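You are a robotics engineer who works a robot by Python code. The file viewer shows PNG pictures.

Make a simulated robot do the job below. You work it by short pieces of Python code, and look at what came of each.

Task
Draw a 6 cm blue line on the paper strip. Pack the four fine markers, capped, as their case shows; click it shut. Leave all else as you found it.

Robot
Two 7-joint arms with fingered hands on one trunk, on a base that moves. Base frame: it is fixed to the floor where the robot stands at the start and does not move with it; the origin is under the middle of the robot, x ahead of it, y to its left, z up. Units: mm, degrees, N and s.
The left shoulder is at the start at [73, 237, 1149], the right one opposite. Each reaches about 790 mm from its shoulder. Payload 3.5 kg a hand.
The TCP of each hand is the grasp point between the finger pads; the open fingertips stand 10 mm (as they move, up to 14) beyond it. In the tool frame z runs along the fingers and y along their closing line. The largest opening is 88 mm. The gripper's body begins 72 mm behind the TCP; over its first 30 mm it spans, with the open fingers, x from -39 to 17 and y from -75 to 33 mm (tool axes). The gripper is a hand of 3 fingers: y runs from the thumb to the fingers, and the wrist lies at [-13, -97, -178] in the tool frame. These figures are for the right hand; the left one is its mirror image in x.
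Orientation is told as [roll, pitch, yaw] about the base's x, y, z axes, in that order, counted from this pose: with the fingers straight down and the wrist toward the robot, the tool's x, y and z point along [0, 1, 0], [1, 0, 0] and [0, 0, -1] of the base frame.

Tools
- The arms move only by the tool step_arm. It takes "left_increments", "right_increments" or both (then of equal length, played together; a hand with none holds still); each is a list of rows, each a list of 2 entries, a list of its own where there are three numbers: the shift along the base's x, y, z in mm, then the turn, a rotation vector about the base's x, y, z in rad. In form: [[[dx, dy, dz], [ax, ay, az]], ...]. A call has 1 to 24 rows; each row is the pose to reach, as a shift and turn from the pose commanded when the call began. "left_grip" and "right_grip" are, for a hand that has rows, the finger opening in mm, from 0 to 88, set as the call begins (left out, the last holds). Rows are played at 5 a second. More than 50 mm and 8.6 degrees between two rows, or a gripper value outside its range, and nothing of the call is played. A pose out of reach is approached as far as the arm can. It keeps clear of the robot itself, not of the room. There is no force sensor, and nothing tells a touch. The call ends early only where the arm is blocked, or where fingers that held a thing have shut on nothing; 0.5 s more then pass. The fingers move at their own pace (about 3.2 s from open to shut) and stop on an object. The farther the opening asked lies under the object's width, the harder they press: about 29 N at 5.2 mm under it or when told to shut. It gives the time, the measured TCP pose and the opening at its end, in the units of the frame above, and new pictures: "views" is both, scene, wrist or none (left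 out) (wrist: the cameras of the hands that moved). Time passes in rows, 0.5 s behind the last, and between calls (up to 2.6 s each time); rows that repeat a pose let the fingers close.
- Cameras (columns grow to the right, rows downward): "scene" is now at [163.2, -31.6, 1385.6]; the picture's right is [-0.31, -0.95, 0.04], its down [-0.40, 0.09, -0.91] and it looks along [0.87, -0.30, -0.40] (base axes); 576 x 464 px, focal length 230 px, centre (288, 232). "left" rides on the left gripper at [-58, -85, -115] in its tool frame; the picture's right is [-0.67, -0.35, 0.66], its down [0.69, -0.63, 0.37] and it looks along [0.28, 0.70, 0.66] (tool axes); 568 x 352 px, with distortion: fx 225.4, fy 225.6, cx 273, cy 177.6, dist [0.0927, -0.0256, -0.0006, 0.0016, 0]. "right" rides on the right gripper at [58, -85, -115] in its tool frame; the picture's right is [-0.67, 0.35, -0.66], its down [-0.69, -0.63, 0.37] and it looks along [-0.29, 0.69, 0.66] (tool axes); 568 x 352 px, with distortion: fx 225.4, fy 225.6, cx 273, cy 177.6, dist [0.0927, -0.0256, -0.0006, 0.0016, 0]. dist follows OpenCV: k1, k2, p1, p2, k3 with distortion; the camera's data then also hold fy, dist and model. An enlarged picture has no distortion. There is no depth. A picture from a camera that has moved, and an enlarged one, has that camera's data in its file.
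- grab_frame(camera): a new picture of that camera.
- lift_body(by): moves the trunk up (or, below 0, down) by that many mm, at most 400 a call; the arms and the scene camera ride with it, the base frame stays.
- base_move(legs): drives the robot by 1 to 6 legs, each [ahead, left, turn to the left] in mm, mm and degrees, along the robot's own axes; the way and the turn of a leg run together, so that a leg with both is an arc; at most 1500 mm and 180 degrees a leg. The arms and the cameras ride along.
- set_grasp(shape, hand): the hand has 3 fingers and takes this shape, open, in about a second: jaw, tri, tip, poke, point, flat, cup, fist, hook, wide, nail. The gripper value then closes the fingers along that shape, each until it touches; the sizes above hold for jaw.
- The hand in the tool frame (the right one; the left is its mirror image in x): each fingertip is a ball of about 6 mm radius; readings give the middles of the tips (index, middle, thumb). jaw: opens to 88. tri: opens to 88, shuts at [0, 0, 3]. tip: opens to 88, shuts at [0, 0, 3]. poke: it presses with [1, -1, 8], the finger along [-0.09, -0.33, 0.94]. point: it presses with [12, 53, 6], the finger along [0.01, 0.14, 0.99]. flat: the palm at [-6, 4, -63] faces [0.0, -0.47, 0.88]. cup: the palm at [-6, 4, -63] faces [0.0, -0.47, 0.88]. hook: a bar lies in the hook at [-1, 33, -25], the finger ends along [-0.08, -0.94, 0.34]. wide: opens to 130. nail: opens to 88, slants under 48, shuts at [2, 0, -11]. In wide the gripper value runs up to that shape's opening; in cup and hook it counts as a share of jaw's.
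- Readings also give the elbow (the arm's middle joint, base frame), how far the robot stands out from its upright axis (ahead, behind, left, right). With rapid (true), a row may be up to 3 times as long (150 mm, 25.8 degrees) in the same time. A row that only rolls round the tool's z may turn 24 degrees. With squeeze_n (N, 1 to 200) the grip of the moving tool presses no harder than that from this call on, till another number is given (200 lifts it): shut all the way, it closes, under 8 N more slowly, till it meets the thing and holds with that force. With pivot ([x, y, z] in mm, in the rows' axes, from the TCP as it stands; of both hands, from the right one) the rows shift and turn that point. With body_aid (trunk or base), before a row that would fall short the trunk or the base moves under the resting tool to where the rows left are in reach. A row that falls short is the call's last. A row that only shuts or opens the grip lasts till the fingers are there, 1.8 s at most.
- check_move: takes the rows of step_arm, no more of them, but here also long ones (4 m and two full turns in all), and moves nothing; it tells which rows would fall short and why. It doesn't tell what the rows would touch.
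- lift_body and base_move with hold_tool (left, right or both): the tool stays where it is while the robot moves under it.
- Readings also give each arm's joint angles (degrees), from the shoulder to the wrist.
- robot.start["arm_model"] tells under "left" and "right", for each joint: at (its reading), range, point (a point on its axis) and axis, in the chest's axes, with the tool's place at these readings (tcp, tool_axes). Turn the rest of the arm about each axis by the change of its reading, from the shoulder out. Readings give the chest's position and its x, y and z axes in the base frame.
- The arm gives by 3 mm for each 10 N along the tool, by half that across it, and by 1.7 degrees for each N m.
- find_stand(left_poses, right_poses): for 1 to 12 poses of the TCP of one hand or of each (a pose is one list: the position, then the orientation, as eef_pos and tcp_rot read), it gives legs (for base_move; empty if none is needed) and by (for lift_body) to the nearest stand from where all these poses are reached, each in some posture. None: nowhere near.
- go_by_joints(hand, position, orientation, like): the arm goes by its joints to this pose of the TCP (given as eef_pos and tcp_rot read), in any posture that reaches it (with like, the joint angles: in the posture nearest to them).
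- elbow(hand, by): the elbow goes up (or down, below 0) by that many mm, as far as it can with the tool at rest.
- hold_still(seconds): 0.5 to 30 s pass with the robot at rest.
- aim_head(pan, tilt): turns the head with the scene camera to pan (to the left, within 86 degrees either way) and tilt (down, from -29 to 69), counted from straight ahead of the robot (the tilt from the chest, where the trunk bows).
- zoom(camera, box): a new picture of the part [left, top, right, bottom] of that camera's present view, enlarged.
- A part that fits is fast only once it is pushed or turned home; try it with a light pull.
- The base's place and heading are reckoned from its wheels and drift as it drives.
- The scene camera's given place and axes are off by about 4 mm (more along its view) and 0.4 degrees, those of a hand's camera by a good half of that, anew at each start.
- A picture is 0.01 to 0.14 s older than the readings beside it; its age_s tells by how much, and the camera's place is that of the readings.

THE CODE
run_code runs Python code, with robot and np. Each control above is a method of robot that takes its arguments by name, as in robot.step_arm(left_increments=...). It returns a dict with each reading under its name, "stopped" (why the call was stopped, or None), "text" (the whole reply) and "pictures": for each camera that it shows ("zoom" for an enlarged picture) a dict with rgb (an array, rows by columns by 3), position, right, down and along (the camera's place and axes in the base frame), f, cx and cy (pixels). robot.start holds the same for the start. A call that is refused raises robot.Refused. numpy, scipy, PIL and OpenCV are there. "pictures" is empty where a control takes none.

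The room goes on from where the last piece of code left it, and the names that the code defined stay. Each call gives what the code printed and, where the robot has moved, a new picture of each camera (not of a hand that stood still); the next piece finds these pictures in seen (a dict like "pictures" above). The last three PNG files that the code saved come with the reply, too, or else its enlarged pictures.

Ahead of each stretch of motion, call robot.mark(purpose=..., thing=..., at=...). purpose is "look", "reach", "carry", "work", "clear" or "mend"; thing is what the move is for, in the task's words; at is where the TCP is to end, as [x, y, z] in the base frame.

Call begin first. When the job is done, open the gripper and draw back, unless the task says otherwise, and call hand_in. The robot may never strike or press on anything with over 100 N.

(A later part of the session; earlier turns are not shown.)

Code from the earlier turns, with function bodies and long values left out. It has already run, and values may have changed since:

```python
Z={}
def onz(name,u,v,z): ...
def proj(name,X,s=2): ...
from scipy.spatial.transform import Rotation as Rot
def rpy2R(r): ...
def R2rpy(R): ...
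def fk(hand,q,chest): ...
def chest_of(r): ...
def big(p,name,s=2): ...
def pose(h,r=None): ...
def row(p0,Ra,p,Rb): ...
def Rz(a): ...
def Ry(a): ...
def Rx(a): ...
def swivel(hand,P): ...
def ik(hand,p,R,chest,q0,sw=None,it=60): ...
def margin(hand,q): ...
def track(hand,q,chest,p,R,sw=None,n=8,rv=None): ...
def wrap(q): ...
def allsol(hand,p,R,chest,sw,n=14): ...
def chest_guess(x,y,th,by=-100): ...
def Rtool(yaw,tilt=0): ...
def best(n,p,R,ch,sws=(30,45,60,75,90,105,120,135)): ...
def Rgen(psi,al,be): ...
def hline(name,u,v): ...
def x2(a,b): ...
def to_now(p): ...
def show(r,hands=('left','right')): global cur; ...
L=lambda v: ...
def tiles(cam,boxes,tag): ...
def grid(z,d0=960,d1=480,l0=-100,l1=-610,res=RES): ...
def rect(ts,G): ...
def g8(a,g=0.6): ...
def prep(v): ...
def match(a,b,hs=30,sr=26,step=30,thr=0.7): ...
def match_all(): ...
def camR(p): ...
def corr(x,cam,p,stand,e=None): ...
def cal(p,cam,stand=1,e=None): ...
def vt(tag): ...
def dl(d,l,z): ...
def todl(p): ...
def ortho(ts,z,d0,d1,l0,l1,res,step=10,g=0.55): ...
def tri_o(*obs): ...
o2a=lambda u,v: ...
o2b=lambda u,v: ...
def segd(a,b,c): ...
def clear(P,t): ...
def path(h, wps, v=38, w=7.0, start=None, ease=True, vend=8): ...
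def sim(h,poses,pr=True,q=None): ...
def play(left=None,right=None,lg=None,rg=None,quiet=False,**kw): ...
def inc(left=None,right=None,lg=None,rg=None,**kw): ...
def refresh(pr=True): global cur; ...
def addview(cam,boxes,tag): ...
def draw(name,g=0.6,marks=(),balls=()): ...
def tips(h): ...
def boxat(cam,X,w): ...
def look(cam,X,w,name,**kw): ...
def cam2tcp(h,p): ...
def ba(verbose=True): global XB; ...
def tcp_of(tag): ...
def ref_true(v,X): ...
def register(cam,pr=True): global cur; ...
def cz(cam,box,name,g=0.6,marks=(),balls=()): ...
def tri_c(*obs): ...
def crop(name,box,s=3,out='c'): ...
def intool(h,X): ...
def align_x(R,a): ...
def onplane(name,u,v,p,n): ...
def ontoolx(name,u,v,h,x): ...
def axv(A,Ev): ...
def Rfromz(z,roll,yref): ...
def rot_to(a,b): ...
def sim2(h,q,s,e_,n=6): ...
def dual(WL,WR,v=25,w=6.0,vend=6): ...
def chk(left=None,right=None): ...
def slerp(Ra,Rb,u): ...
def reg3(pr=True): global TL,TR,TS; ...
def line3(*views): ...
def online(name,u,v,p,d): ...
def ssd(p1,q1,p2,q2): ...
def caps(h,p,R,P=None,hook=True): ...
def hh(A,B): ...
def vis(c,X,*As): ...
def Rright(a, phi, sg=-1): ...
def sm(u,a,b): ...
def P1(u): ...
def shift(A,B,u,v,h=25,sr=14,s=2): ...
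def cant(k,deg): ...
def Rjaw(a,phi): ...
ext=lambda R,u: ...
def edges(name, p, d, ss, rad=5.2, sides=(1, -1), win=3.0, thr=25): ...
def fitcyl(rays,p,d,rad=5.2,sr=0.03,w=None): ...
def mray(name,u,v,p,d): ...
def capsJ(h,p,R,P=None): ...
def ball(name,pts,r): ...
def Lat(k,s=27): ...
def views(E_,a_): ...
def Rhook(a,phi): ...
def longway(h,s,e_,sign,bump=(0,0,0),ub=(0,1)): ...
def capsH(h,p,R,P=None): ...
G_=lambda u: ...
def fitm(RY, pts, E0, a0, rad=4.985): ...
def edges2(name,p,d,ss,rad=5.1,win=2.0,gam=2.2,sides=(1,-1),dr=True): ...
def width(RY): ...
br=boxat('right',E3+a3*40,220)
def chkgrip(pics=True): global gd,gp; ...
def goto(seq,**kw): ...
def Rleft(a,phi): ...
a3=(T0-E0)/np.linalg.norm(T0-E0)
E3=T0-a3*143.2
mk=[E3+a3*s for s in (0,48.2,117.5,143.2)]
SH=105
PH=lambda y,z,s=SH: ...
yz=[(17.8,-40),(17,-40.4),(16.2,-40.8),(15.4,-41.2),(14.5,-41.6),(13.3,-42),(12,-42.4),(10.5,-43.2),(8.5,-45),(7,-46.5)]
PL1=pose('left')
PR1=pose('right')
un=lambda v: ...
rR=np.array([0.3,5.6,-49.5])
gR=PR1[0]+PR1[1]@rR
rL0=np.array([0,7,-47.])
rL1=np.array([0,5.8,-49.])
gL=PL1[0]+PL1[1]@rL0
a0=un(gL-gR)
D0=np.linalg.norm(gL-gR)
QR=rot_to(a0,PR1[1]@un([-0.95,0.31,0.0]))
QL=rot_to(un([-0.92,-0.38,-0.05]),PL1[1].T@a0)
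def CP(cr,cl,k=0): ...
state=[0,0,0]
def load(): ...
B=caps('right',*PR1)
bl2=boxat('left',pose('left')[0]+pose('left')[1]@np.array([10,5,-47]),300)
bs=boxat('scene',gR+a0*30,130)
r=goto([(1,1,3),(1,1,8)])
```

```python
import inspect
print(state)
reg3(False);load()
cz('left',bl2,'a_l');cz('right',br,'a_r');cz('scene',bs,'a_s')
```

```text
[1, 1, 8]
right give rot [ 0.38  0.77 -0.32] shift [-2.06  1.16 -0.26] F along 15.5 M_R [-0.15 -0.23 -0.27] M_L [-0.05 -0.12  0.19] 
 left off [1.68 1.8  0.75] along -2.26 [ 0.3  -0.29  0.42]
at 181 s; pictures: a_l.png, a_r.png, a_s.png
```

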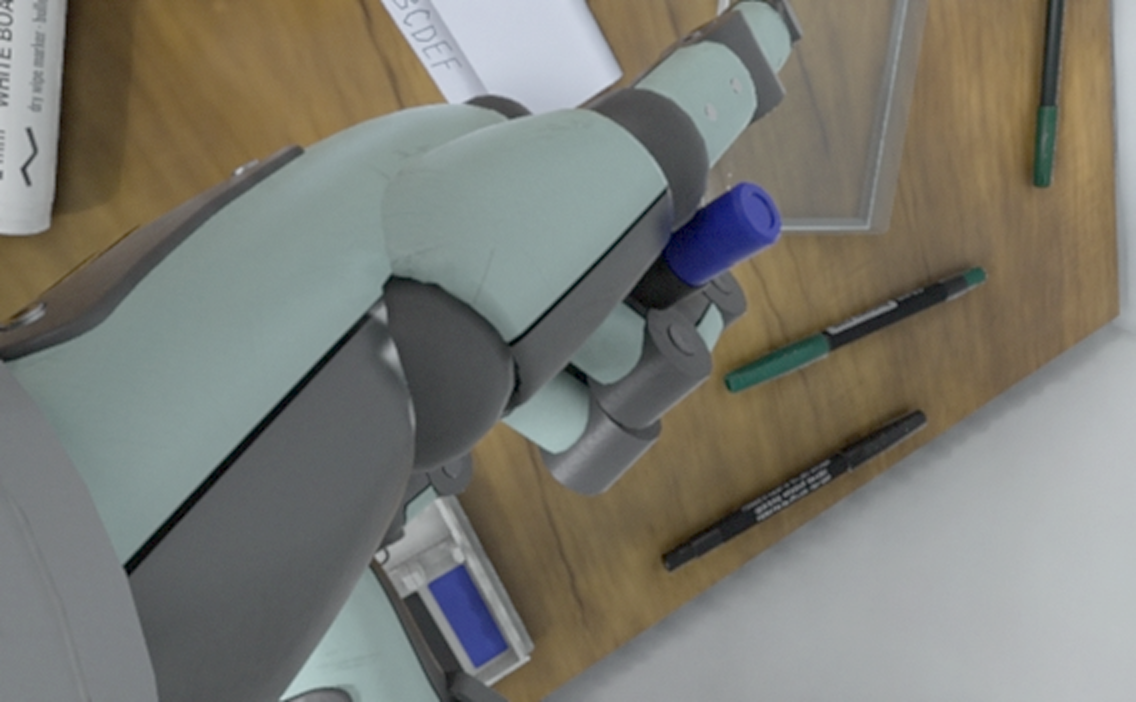

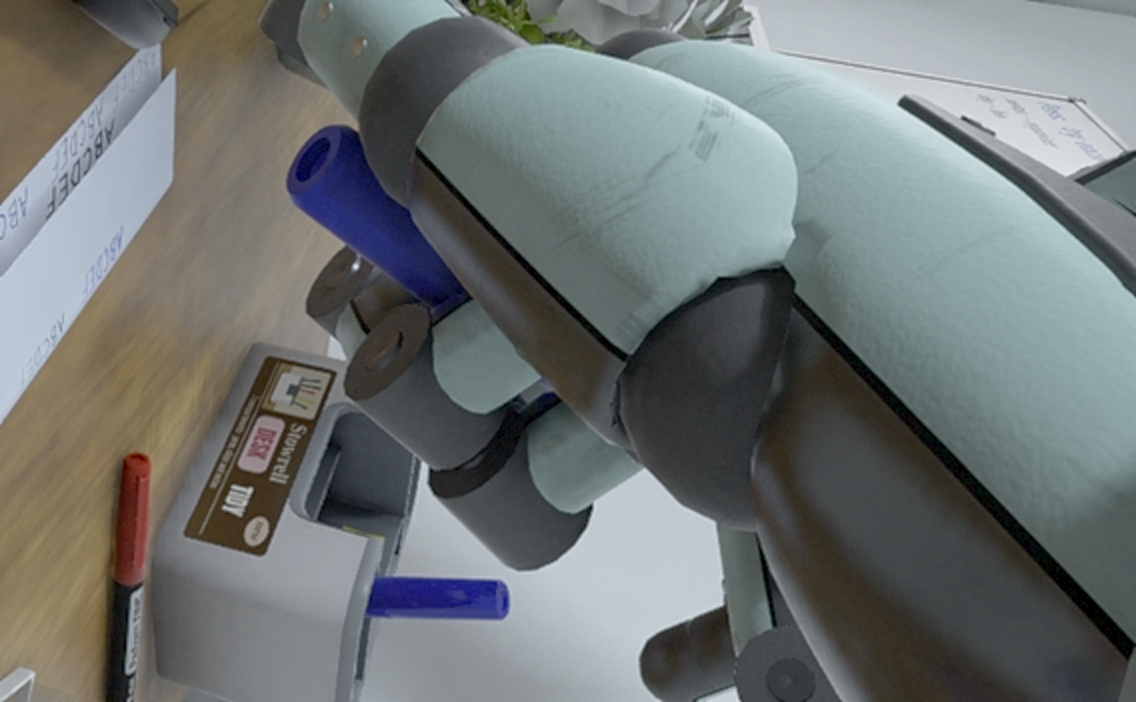

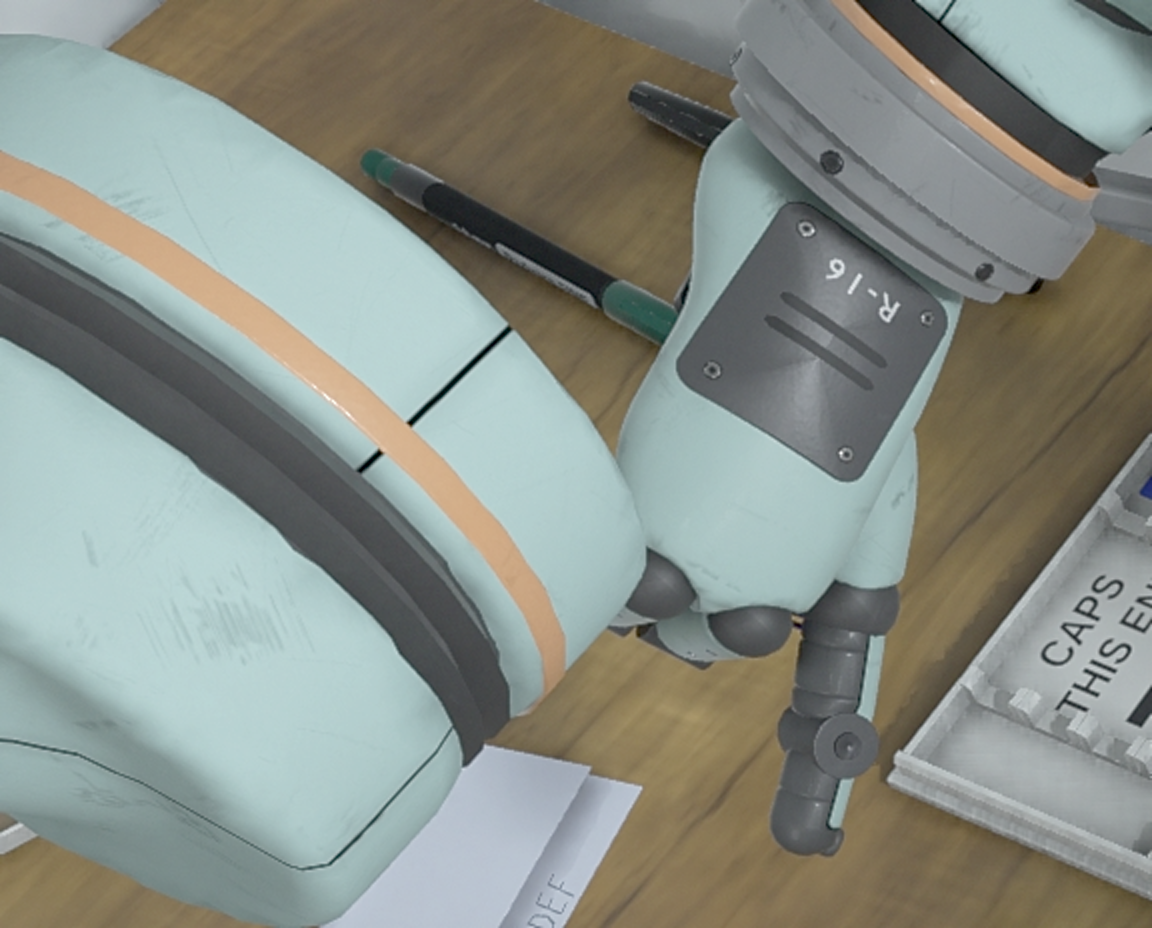

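```python
robot.mark(purpose="work",thing="blue marker's cap",at=L(CP(1,1,12)[0]))
goto([(1,1,9.3),(1,1,10.7),(1,1,12)])
reg3(False);load()
cz('left',bl2,'b_l');cz('right',br,'b_r');cz('scene',bs,'b_s')
print(shift(Z['p2_l']['rgb'],Z['a_l']['rgb'],760,212,h=20,sr=60),shift(Z['p2_l']['rgb'],Z['b_l']['rgb'],760,212,h=20,sr=60))
print(shift(Z['p2_r']['rgb'],Z['a_r']['rgb'],308,160,h=25,sr=80),shift(Z['p2_r']['rgb'],Z['b_r']['rgb'],308,160,h=25,sr=80))
```

```text
t 181.7 stopped: None
  left [768.0, -108.2, 927.7] [-80.3, 66.7, 72.9] w 0.0 q [124.3, 60.6, -107.6, 131.2, 83.2, -107.0, -49.9] elb [691.8, 156.1, 1159.7] l -131 sw 119 tips [[-5.7, -2.1, -55.9], [8.7, -0.9, -55.7], [-42.0, 40.9, -34.7]]
  right [729.3, -115.2, 833.2] [-46.0, -2.3, 129.9] w 0.0 q [79.4, 8.3, -33.2, 61.3, 125.6, -99.3, -92.7] elb [426.0, -333.8, 904.0] l -476 sw 40 tips [[5.3, -2.6, -56.1], [-8.9, -0.7, -55.5], [41.6, 40.6, -35.9]]
  chest [242.6, -8.7, 1034.9] [0.8222, -0.4892, -0.2908] base [191.7, 20.7, -30.8] [649.0, 264.0, 446.0, 306.0]
["left joints allow a turn about the tool's z of: [90.0, -280.0]"]
right give rot [ 0.36  0.91 -0.27] shift [-2.26  1.22 -0.51] F along 16.9 M_R [-0.18 -0.21 -0.24] M_L [-0.09 -0.09  0.14] 
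 left off [1.46 0.87 0.36] along -1.69 [ 0.45 -0.49  0.37]
[-7.12, 4.27, 0.99] [-10.23, 6.43, 0.99]
[8.79, 7.68, 0.96] [8.63, 11.55, 0.96]
at 182 s; pictures: scene, left, b_l.png, b_r.png, b_s.png
```

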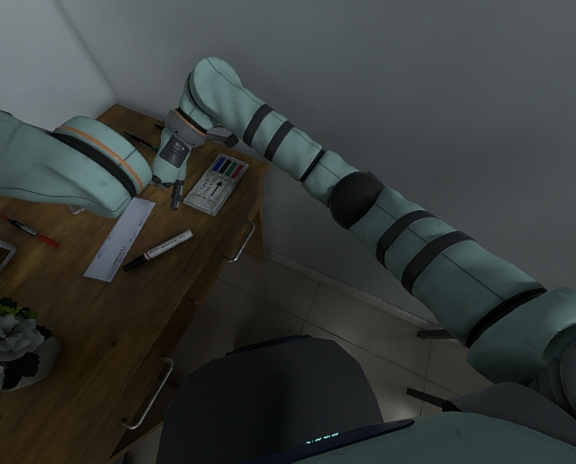

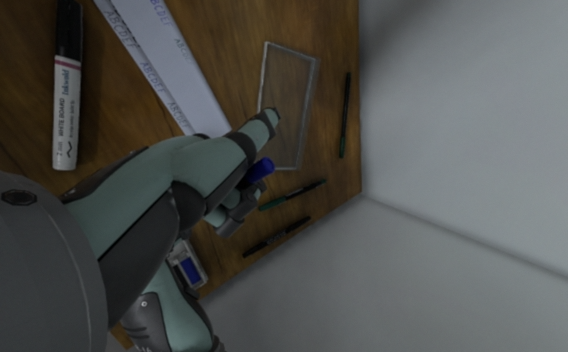

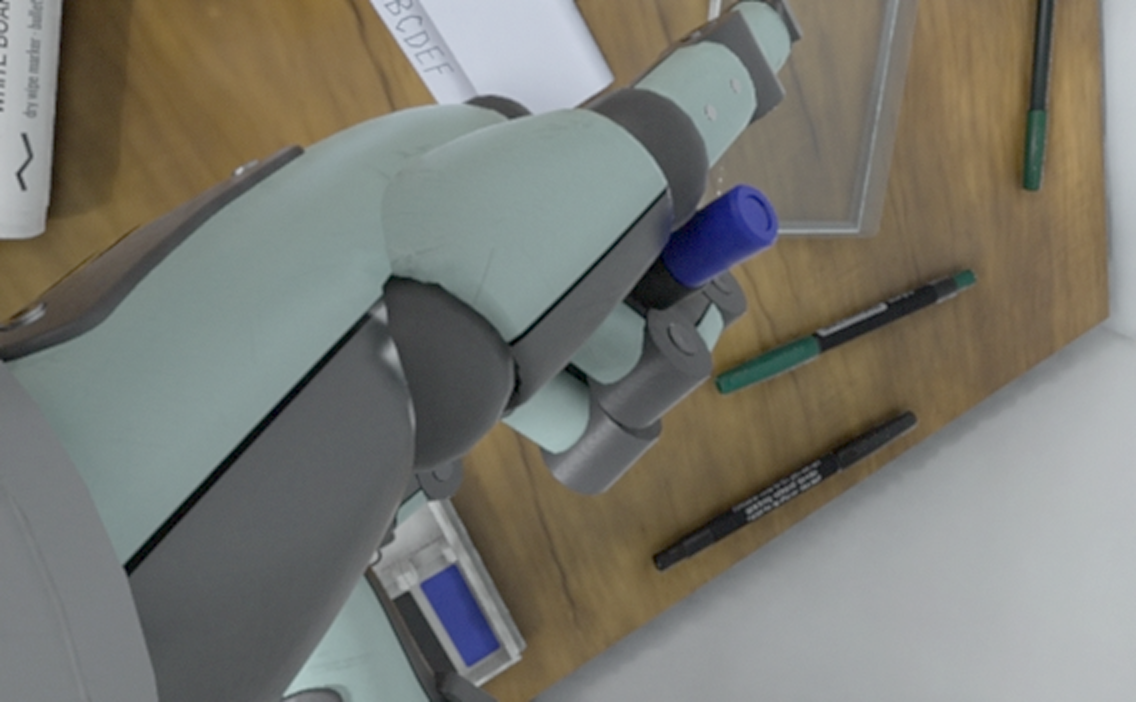

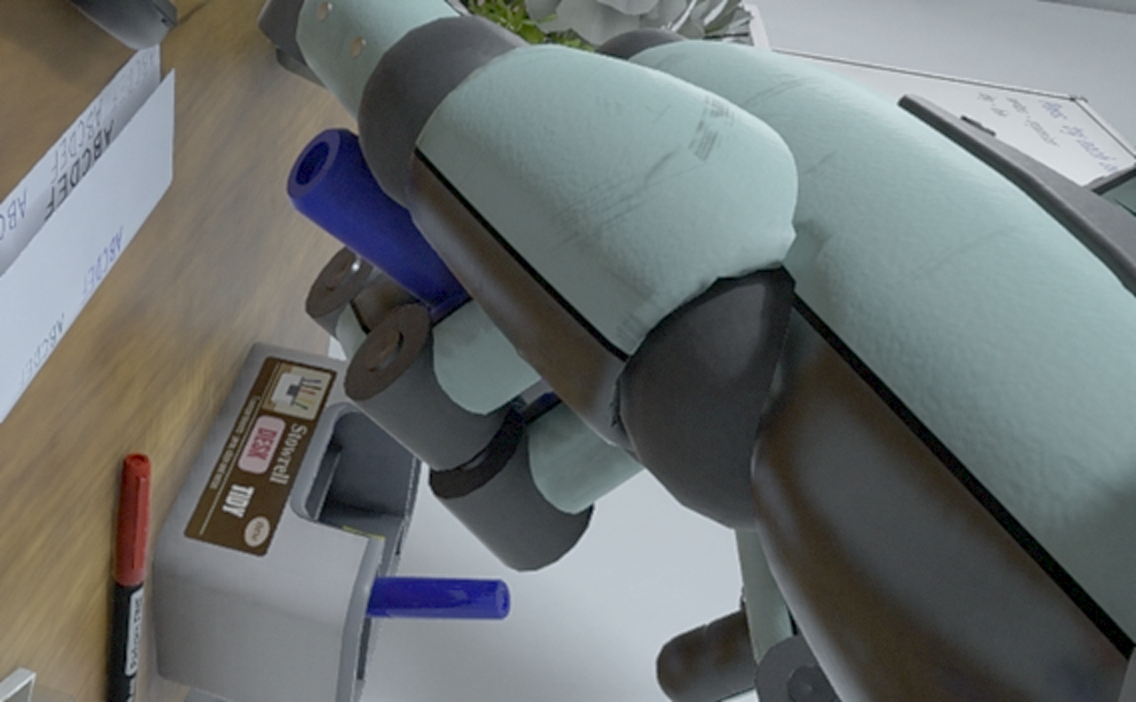

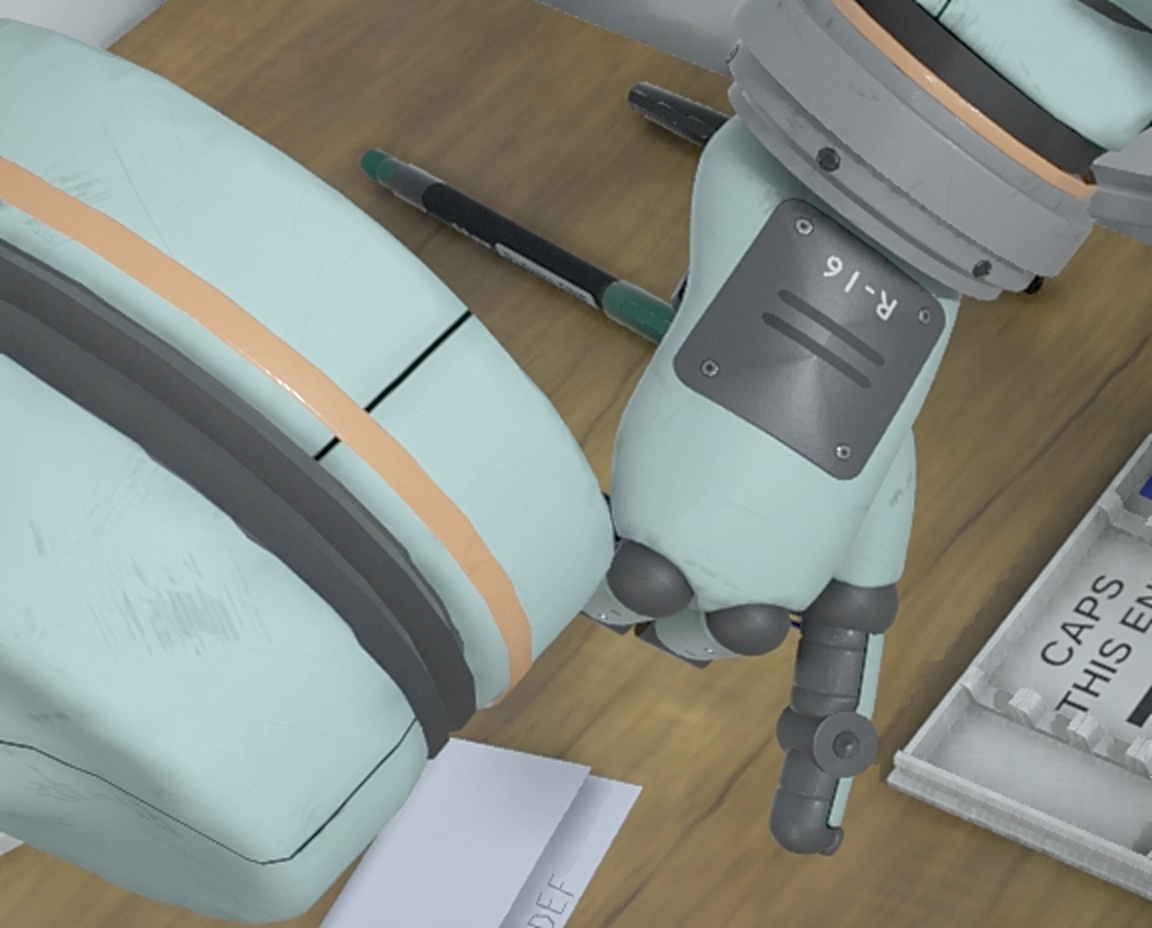

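```python
from PIL import Image
import cv2
def crop(n,b,s=4,g=1.0):
    im=Z[n]['rgb'][b[1]:b[3],b[0]:b[2]].astype(float)/255
    im=(np.clip(im,0,1)**g*255).astype(np.uint8)
    return cv2.resize(im,None,fx=s,fy=s,interpolation=cv2.INTER_CUBIC)
b=(470,350,600,470)
Image.fromarray(np.hstack([crop(n,b,4,0.45) for n in ('p2_r','a_r','b_r')])).save('c1.png')
b=(620,160,820,340)
Image.fromarray(np.hstack([crop(n,b,3,0.5) for n in ('p2_l','a_l','b_l')])).save('c2.png')
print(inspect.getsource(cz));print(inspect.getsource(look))
print(D0,a0,gR,rL0,rL1,np.degrees(Rot.from_matrix(QR).as_rotvec()),np.degrees(Rot.from_matrix(QL).as_rotvec()))
```

```text
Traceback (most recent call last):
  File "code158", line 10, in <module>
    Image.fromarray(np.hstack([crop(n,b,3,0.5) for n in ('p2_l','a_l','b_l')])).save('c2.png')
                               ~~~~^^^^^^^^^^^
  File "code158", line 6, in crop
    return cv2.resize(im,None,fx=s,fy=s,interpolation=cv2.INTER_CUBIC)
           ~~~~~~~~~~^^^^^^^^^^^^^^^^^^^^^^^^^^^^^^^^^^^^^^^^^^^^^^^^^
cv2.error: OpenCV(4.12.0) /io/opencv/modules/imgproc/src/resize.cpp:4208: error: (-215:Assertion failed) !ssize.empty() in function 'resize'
at 182 s; pictures: none, as the robot has not moved
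```

```python
print(b,[ (n,Z[n]['rgb'].shape) for n in ('p2_l','a_l','b_l','p2_r','a_r','b_r')])
print(D0,a0,gR,rL0,rL1,np.degrees(Rot.from_matrix(QR).as_rotvec()),np.degrees(Rot.from_matrix(QL).as_rotvec()))
```

```text
(620, 160, 820, 340) [('p2_l', (351, 568, 3)), ('a_l', (351, 568, 3)), ('b_l', (351, 568, 3)), ('p2_r', (351, 568, 3)), ('a_r', (351, 568, 3)), ('b_r', (351, 568, 3))]
74.68350783294683 [0.3 0.4 0.9] [ 697.3 -135.7  865.3] [  0.   7. -47.] [  0.    5.8 -49. ] [-15.5   3.7   3.7] [ -3.2  10.7 -21.6]
at 182 s; pictures: none, as the robot has not moved
```

```python
b=(235,175,300,235)
Image.fromarray(np.hstack([crop(n,b,8,0.35) for n in ('p2_r','a_r','b_r')])).save('c1.png')
b=(310,80,410,170)
Image.fromarray(np.hstack([crop(n,b,5,0.45) for n in ('p2_l','a_l','b_l')])).save('c2.png')
print(br)
t,R=pose('right')
look('right',t+R@np.array([-10,5,-50]),60,'m_r',g=0.4)
```

```text
[np.float64(224.8505094684905), np.float64(127.09555393066807), np.float64(444.8505094684905), np.float64(263.43358209968216)]
at 182 s; pictures: c1.png, c2.png, m_r.png
```

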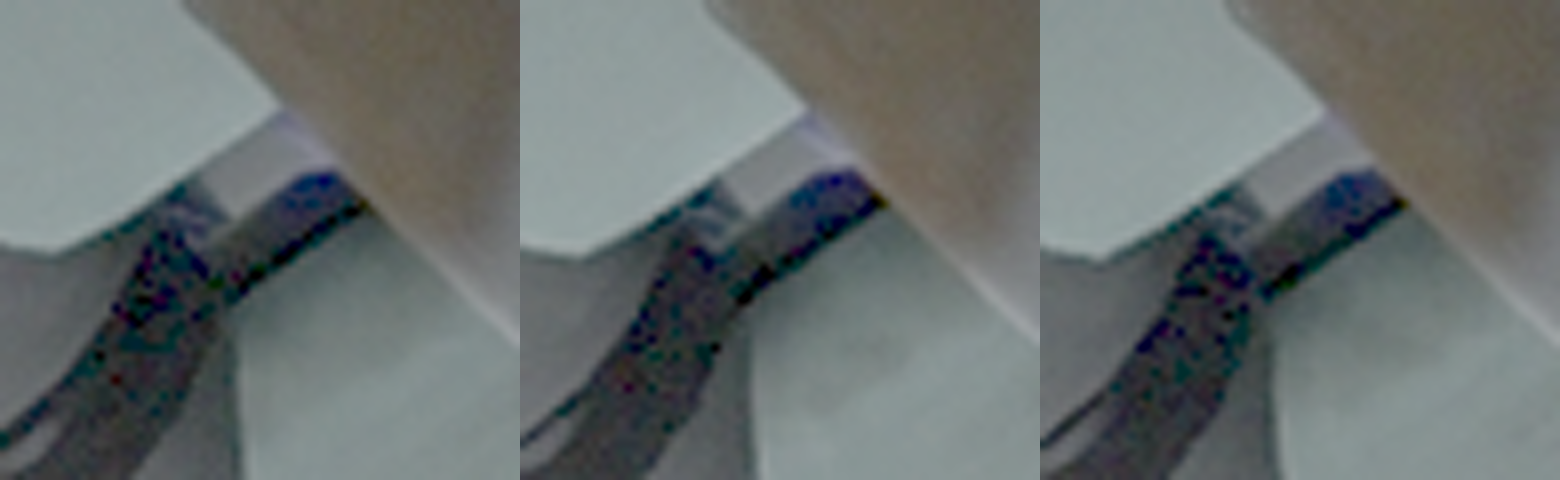

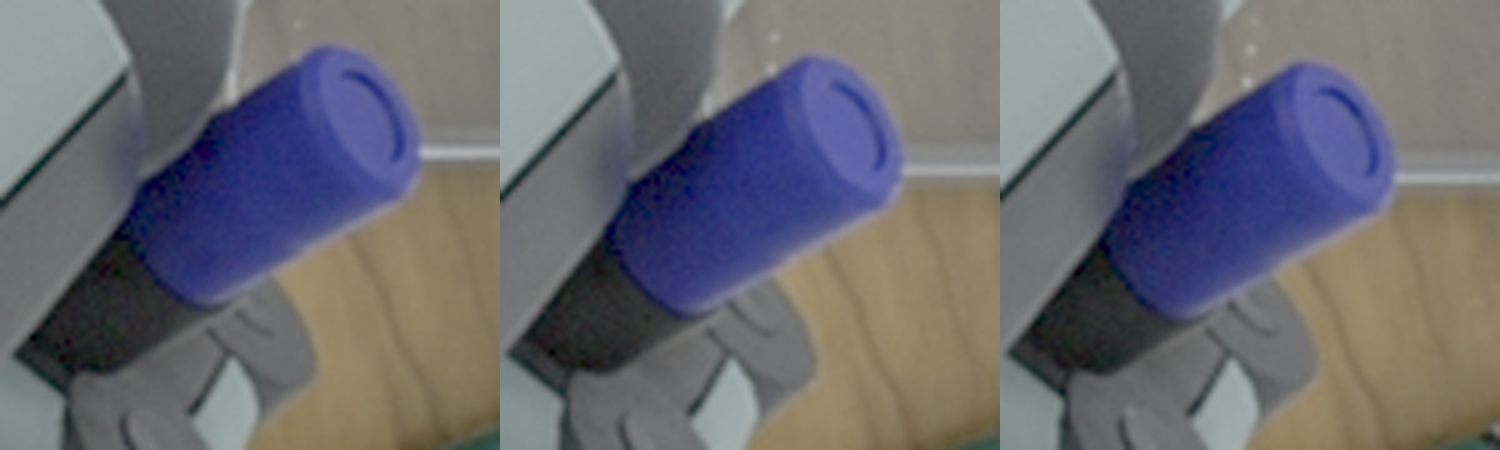

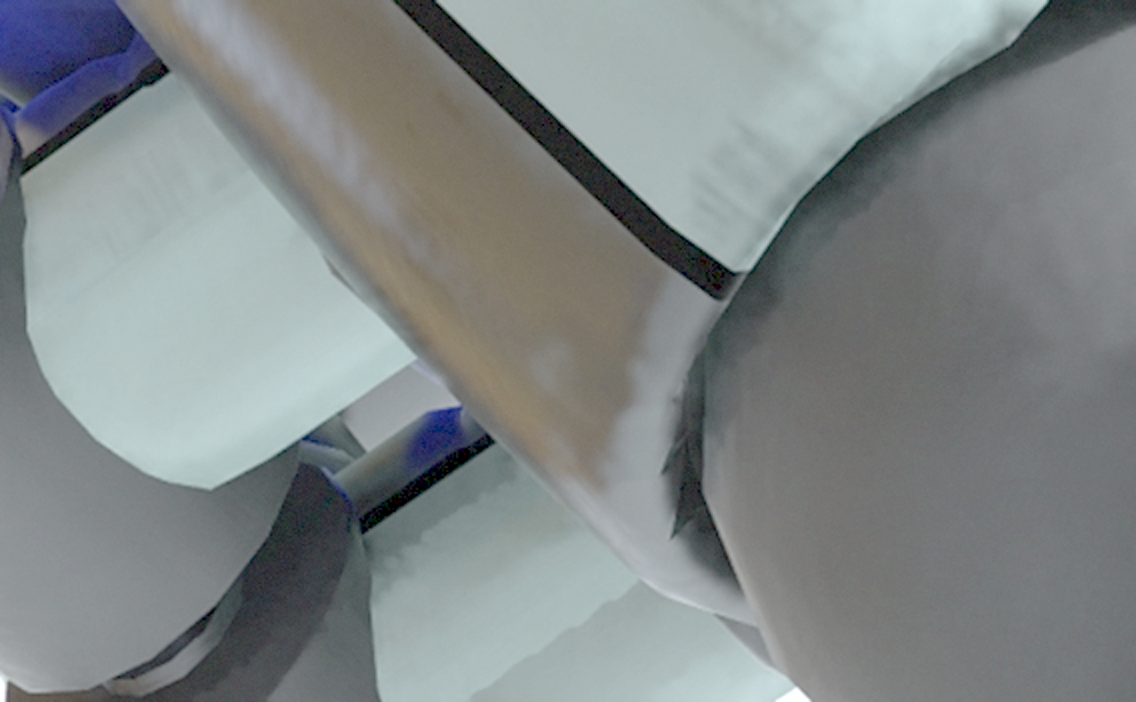

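```python
robot.mark(purpose="work",thing="blue marker's cap",at=L(CP(1,1,16)[0]))
goto([(1,1,13.3),(1,1,14.7),(1,1,16)])
reg3(False);load()
cz('left',bl2,'c_l');cz('right',br,'c_r');cz('scene',bs,'c_s')
print(shift(Z['p2_l']['rgb'],Z['c_l']['rgb'],760,212,h=20,sr=60))
print(shift(Z['p2_r']['rgb'],Z['c_r']['rgb'],308,160,h=25,sr=80))
```

```text
t 182.5 stopped: None
  left [769.7, -105.6, 929.2] [-80.5, 66.8, 72.8] w 0.0 q [124.4, 61.1, -107.6, 131.4, 83.1, -107.0, -50.1] elb [693.3, 161.0, 1161.5] l -128 sw 119 tips [[-5.7, -2.1, -55.9], [8.7, -0.9, -55.7], [-42.0, 40.9, -34.7]]
  right [729.9, -114.6, 833.7] [-46.0, -2.3, 129.9] w 0.0 q [79.5, 8.2, -33.2, 61.3, 125.6, -99.2, -92.6] elb [426.3, -336.7, 905.0] l -478 sw 40 tips [[5.3, -2.6, -56.1], [-8.9, -0.7, -55.5], [41.6, 40.6, -35.9]]
  chest [242.6, -8.6, 1034.9] [0.8222, -0.4893, -0.2908] base [191.7, 20.7, -30.8] [649.0, 264.0, 448.0, 306.0]
["left joints allow a turn about the tool's z of: [90.0, -280.0]"]
right give rot [ 0.35  0.92 -0.22] shift [-3.21  1.62 -0.61] F along 23.7 M_R [-0.31 -0.52 -0.25] M_L [-0.1  -0.17  0.44] 
 left off [3.08 1.95 0.13] along -3.59 [ 0.5  -0.57  0.27]
[-12.94, 7.52, 0.99]
[10.85, 12.96, 0.96]
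at 182 s; pictures: scene, c_l.png, c_r.png, c_s.png
```

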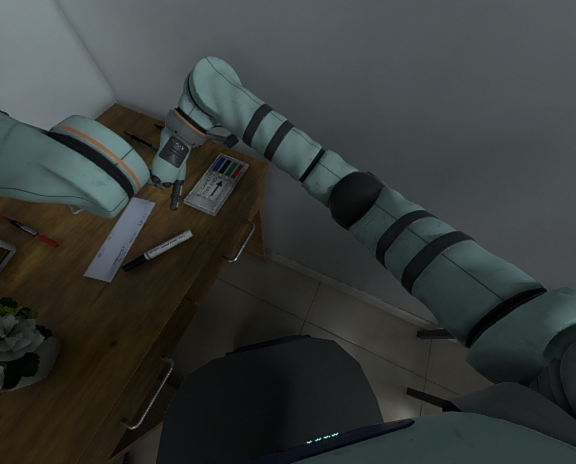

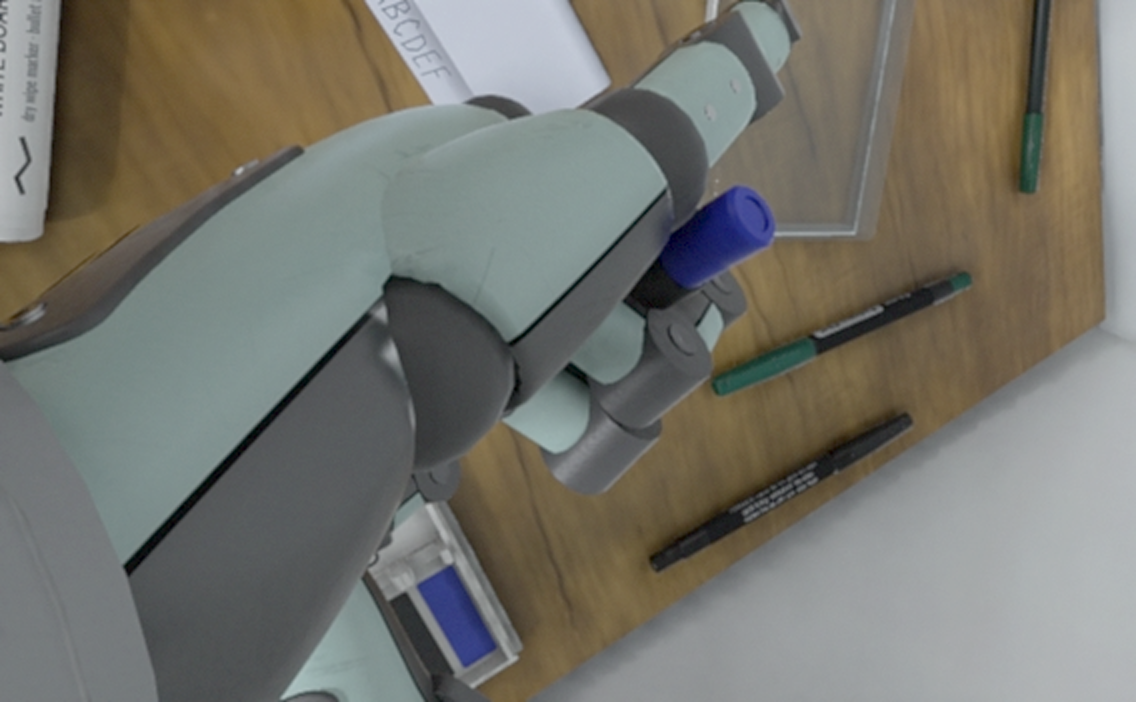

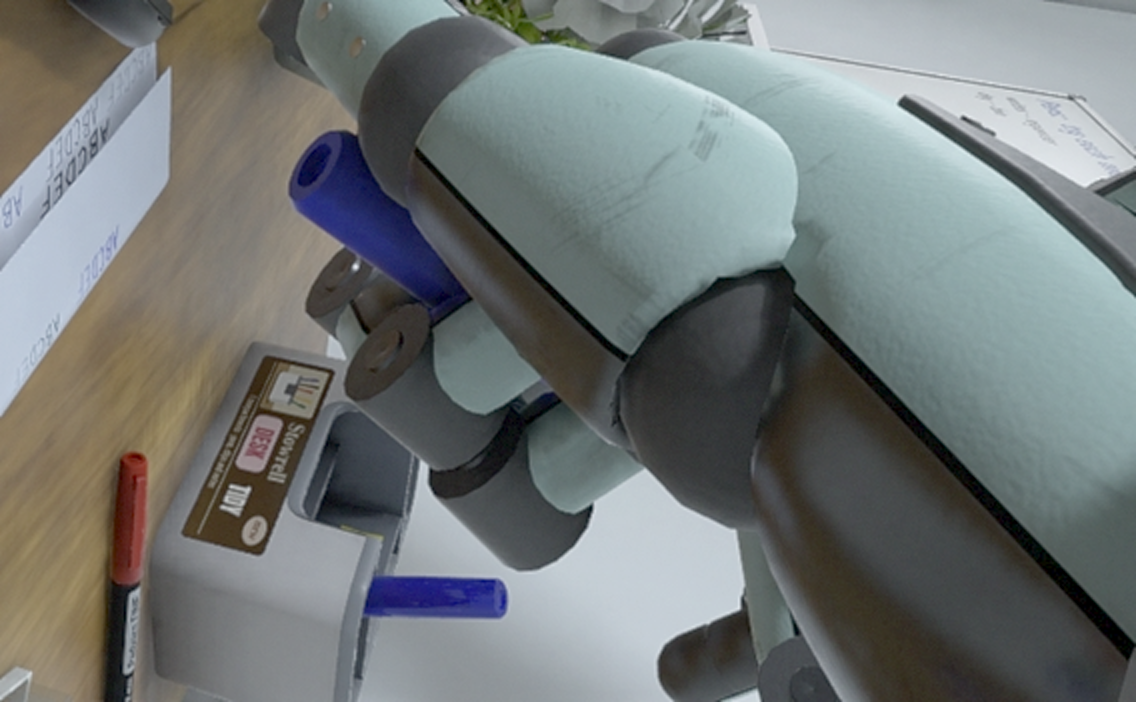

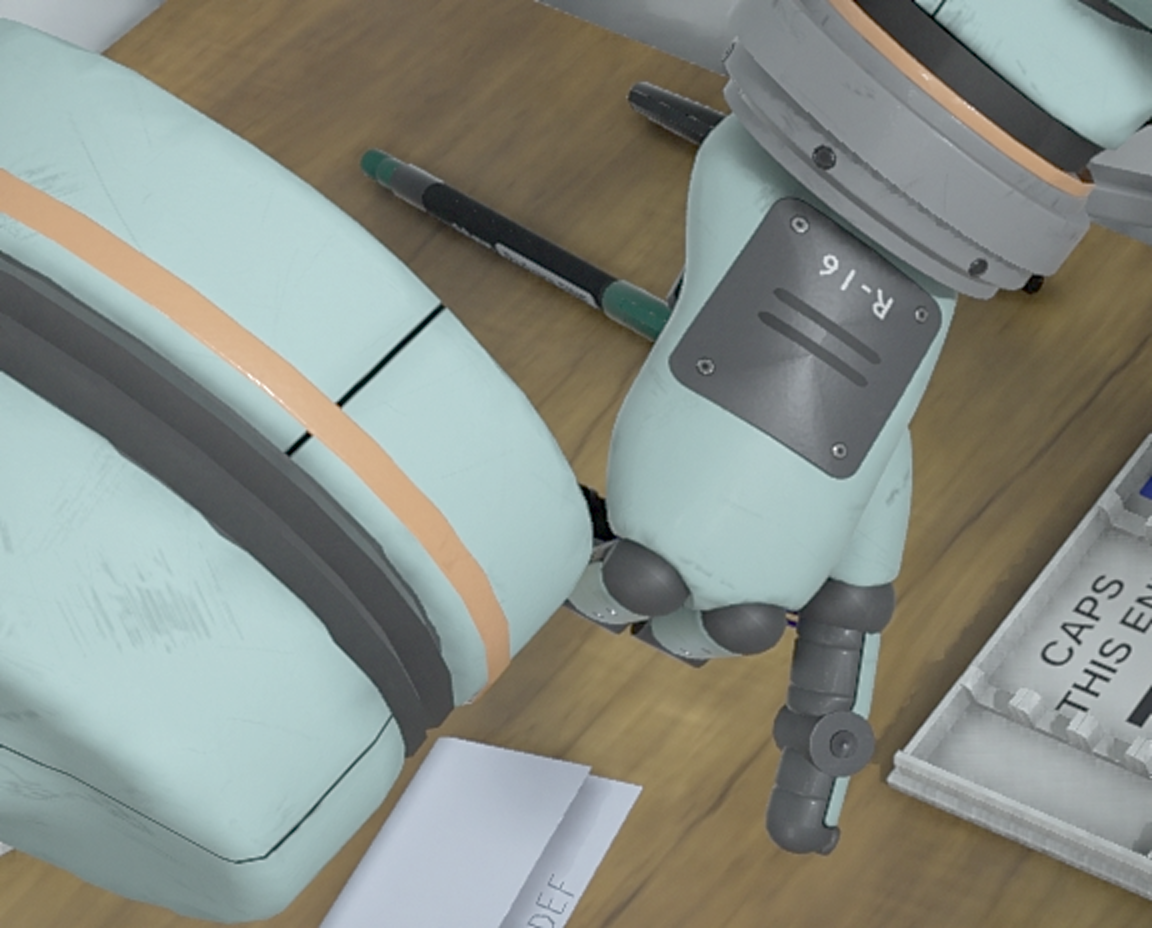

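```python
robot.mark(purpose="work",thing="blue marker's cap",at=L(CP(.5,.5,9)[0]))
goto([(.95,.95,13),(.85,.85,11),(.68,.68,9.8),(.5,.5,9)])
def rep(n):
    reg3(False);load()
    cz('left',bl2,n+'_l');cz('right',br,n+'_r');cz('scene',bs,n+'_s')
    print('tail',shift(Z['p2_l']['rgb'],Z[n+'_l']['rgb'],760,212,h=20,sr=70))
    print('cap',shift(Z['p2_r']['rgb'],Z[n+'_r']['rgb'],308,160,h=25,sr=100))
    t,R=pose('right');t2,R2=pose('left')
    a=t+R@np.array([0.6,5.3,-49.7]);b=t2+R2@rL1
    print('ring distance',np.linalg.norm(b-a).round(2),'dir in right',R.T@un(b-a)*100,'in left',R2.T@un(a-b)*100)
rep('d')
```

```text
t 183.7 stopped: None
  left [765.6, -119.7, 935.2] [-87.6, 48.3, 67.7] w 0.0 q [129.9, 48.5, -114.7, 125.7, 95.5, -121.1, -47.2] elb [672.7, 93.3, 1176.1] l -182 sw 128 tips [[-6.1, -0.9, -55.4], [7.6, -0.7, -56.0], [-42.0, 40.9, -34.7]]
  right [728.8, -116.8, 830.8] [-46.8, -2.7, 130.2] w 0.0 q [78.7, 8.3, -32.7, 61.3, 125.7, -99.2, -93.7] elb [427.7, -334.9, 900.5] l -477 sw 40 tips [[7.1, -2.0, -54.7], [-9.1, -2.0, -56.9], [40.7, 40.9, -35.2]]
  chest [242.2, -9.9, 1035.1] [0.8224, -0.489, -0.2909] base [191.7, 20.7, -30.8] [650.0, 264.0, 380.0, 306.0]
["left joints allow a turn about the tool's z of: [80.0, -310.0]"]
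right give rot [ 0.02  0.1  -0.06] shift [ 0.37 -0.26 -0.37] F along -2.7 M_R [ 0.1   0.18 -0.02] M_L [ 0.04  0.01 -0.34] 
 left off [ 0.97 -1.9   0.03] along -0.58 [ 0.25 -0.06  0.25]
tail [58.08, -20.18, 0.78]
cap [78.95, -68.02, 0.79]
ring distance 83.77 dir in right [-96.1  23.7 -14.3] in left [97.6 21.7 -3.6]
at 184 s; pictures: scene, left, d_l.png, d_r.png, d_s.png
```

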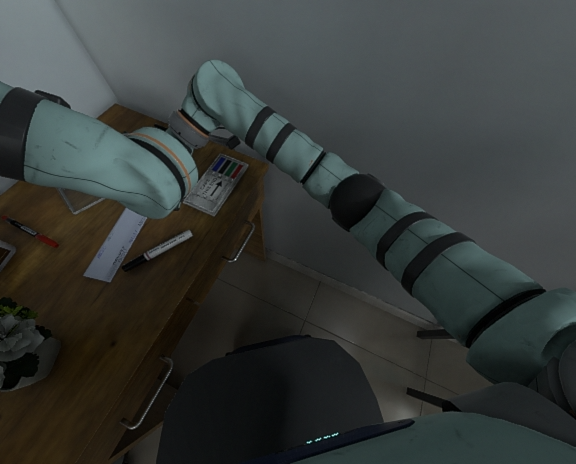

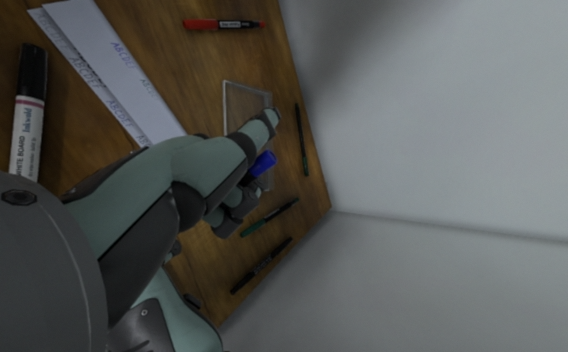

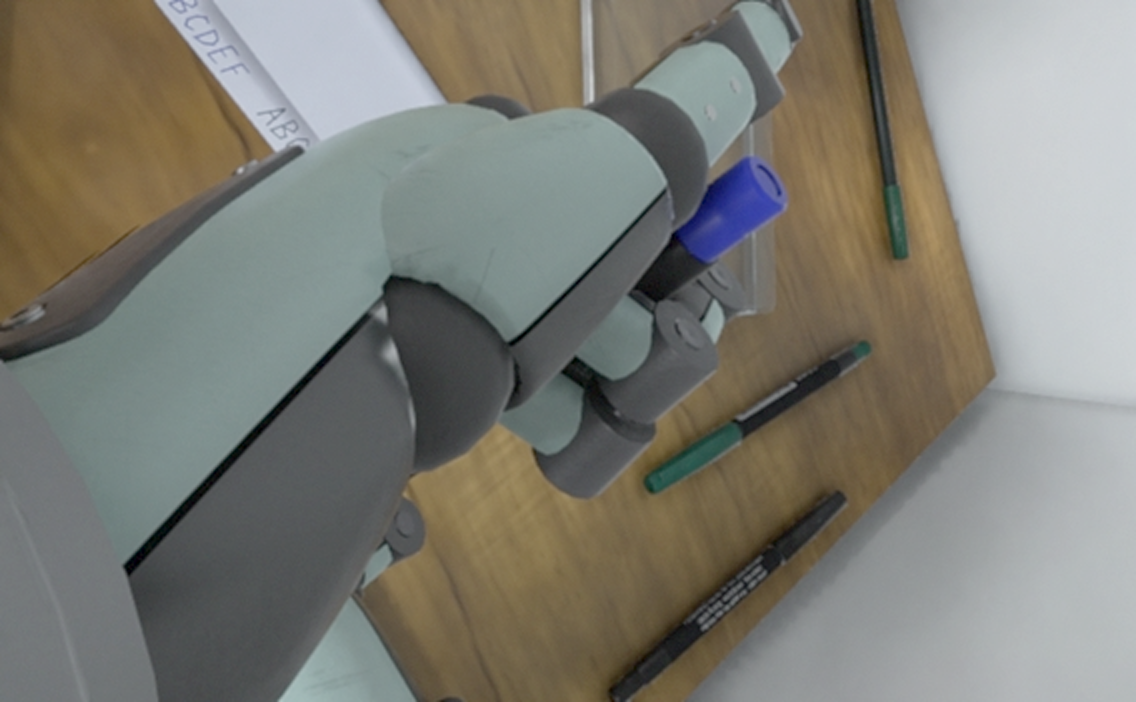

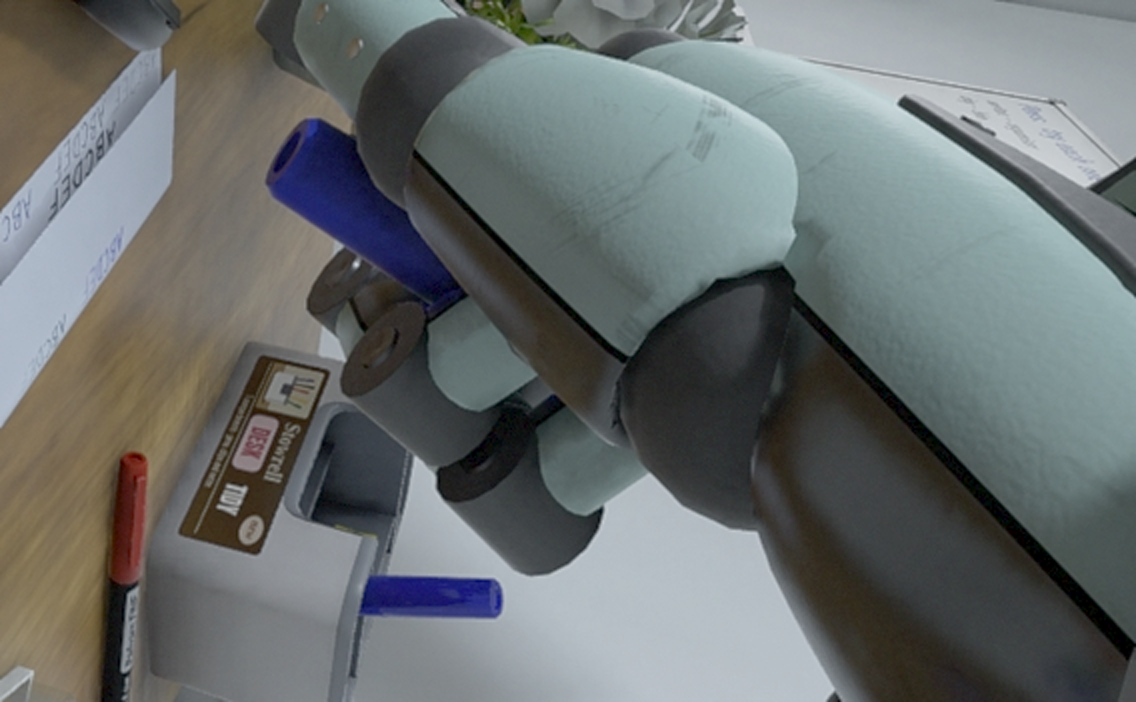

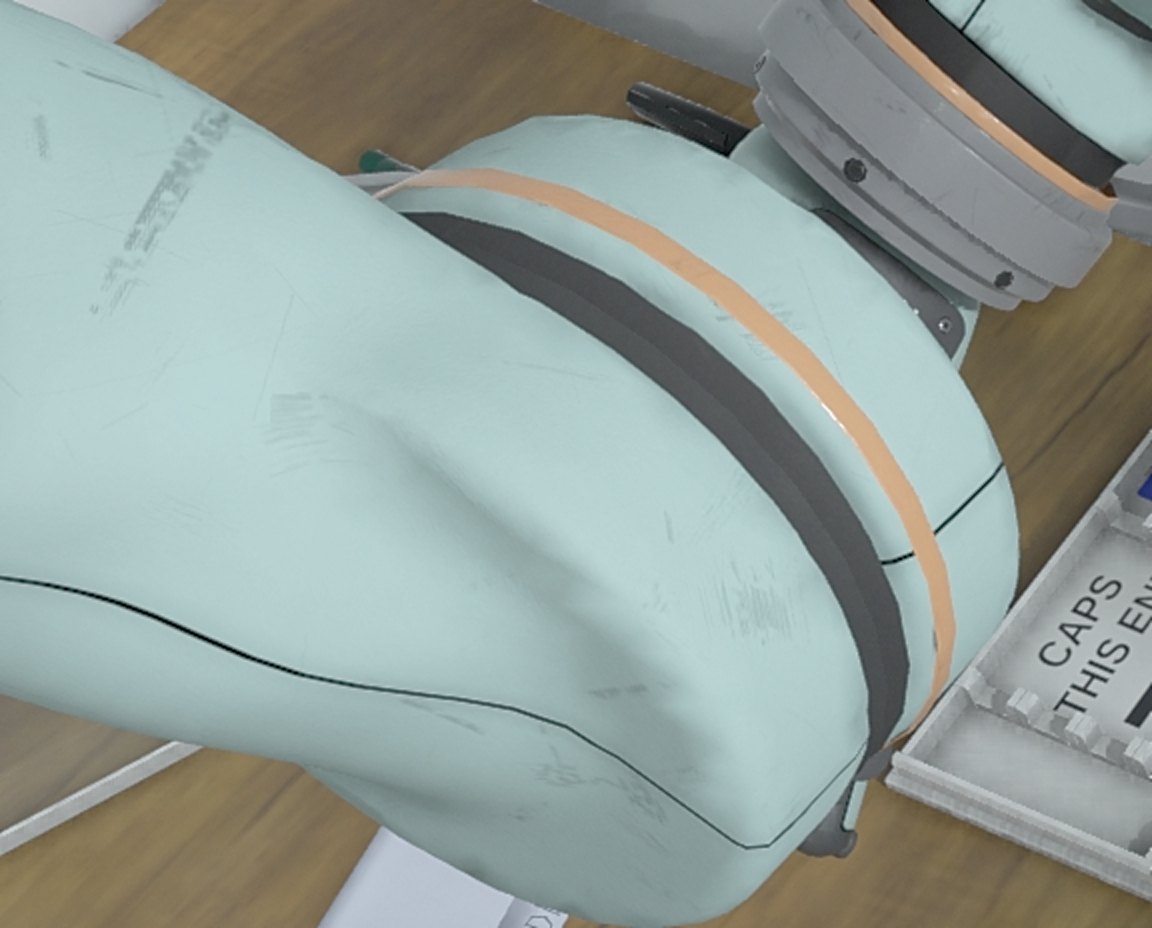

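```python
def ends(n,cu,tu,pr=True):
    t,R=pose('right');t2,R2=pose('left')
    a=t+R@np.array([0.6,5.3,-49.7]);b=t2+R2@(rL0+(rL1-rL0)*min(state[1],1));d=un(b-a)
    E=online(n+'_r',*cu,a,d);T=online(n+'_l',*tu,a,d)
    draw(n+'_r',0.6,[E]);draw(n+'_l',0.6,[T])
    print('cap end from ring',((a-E)@d).round(1),'tail from ring',((T-b)@d).round(1),'length',((T-E)@d).round(1))
    return E,T
E,T=ends('d',(287,152),(768,181))
```

```text
cap end from ring 33.4 tail from ring 34.3 length 151.4
at 184 s; pictures: d_r.png, d_l.png
```

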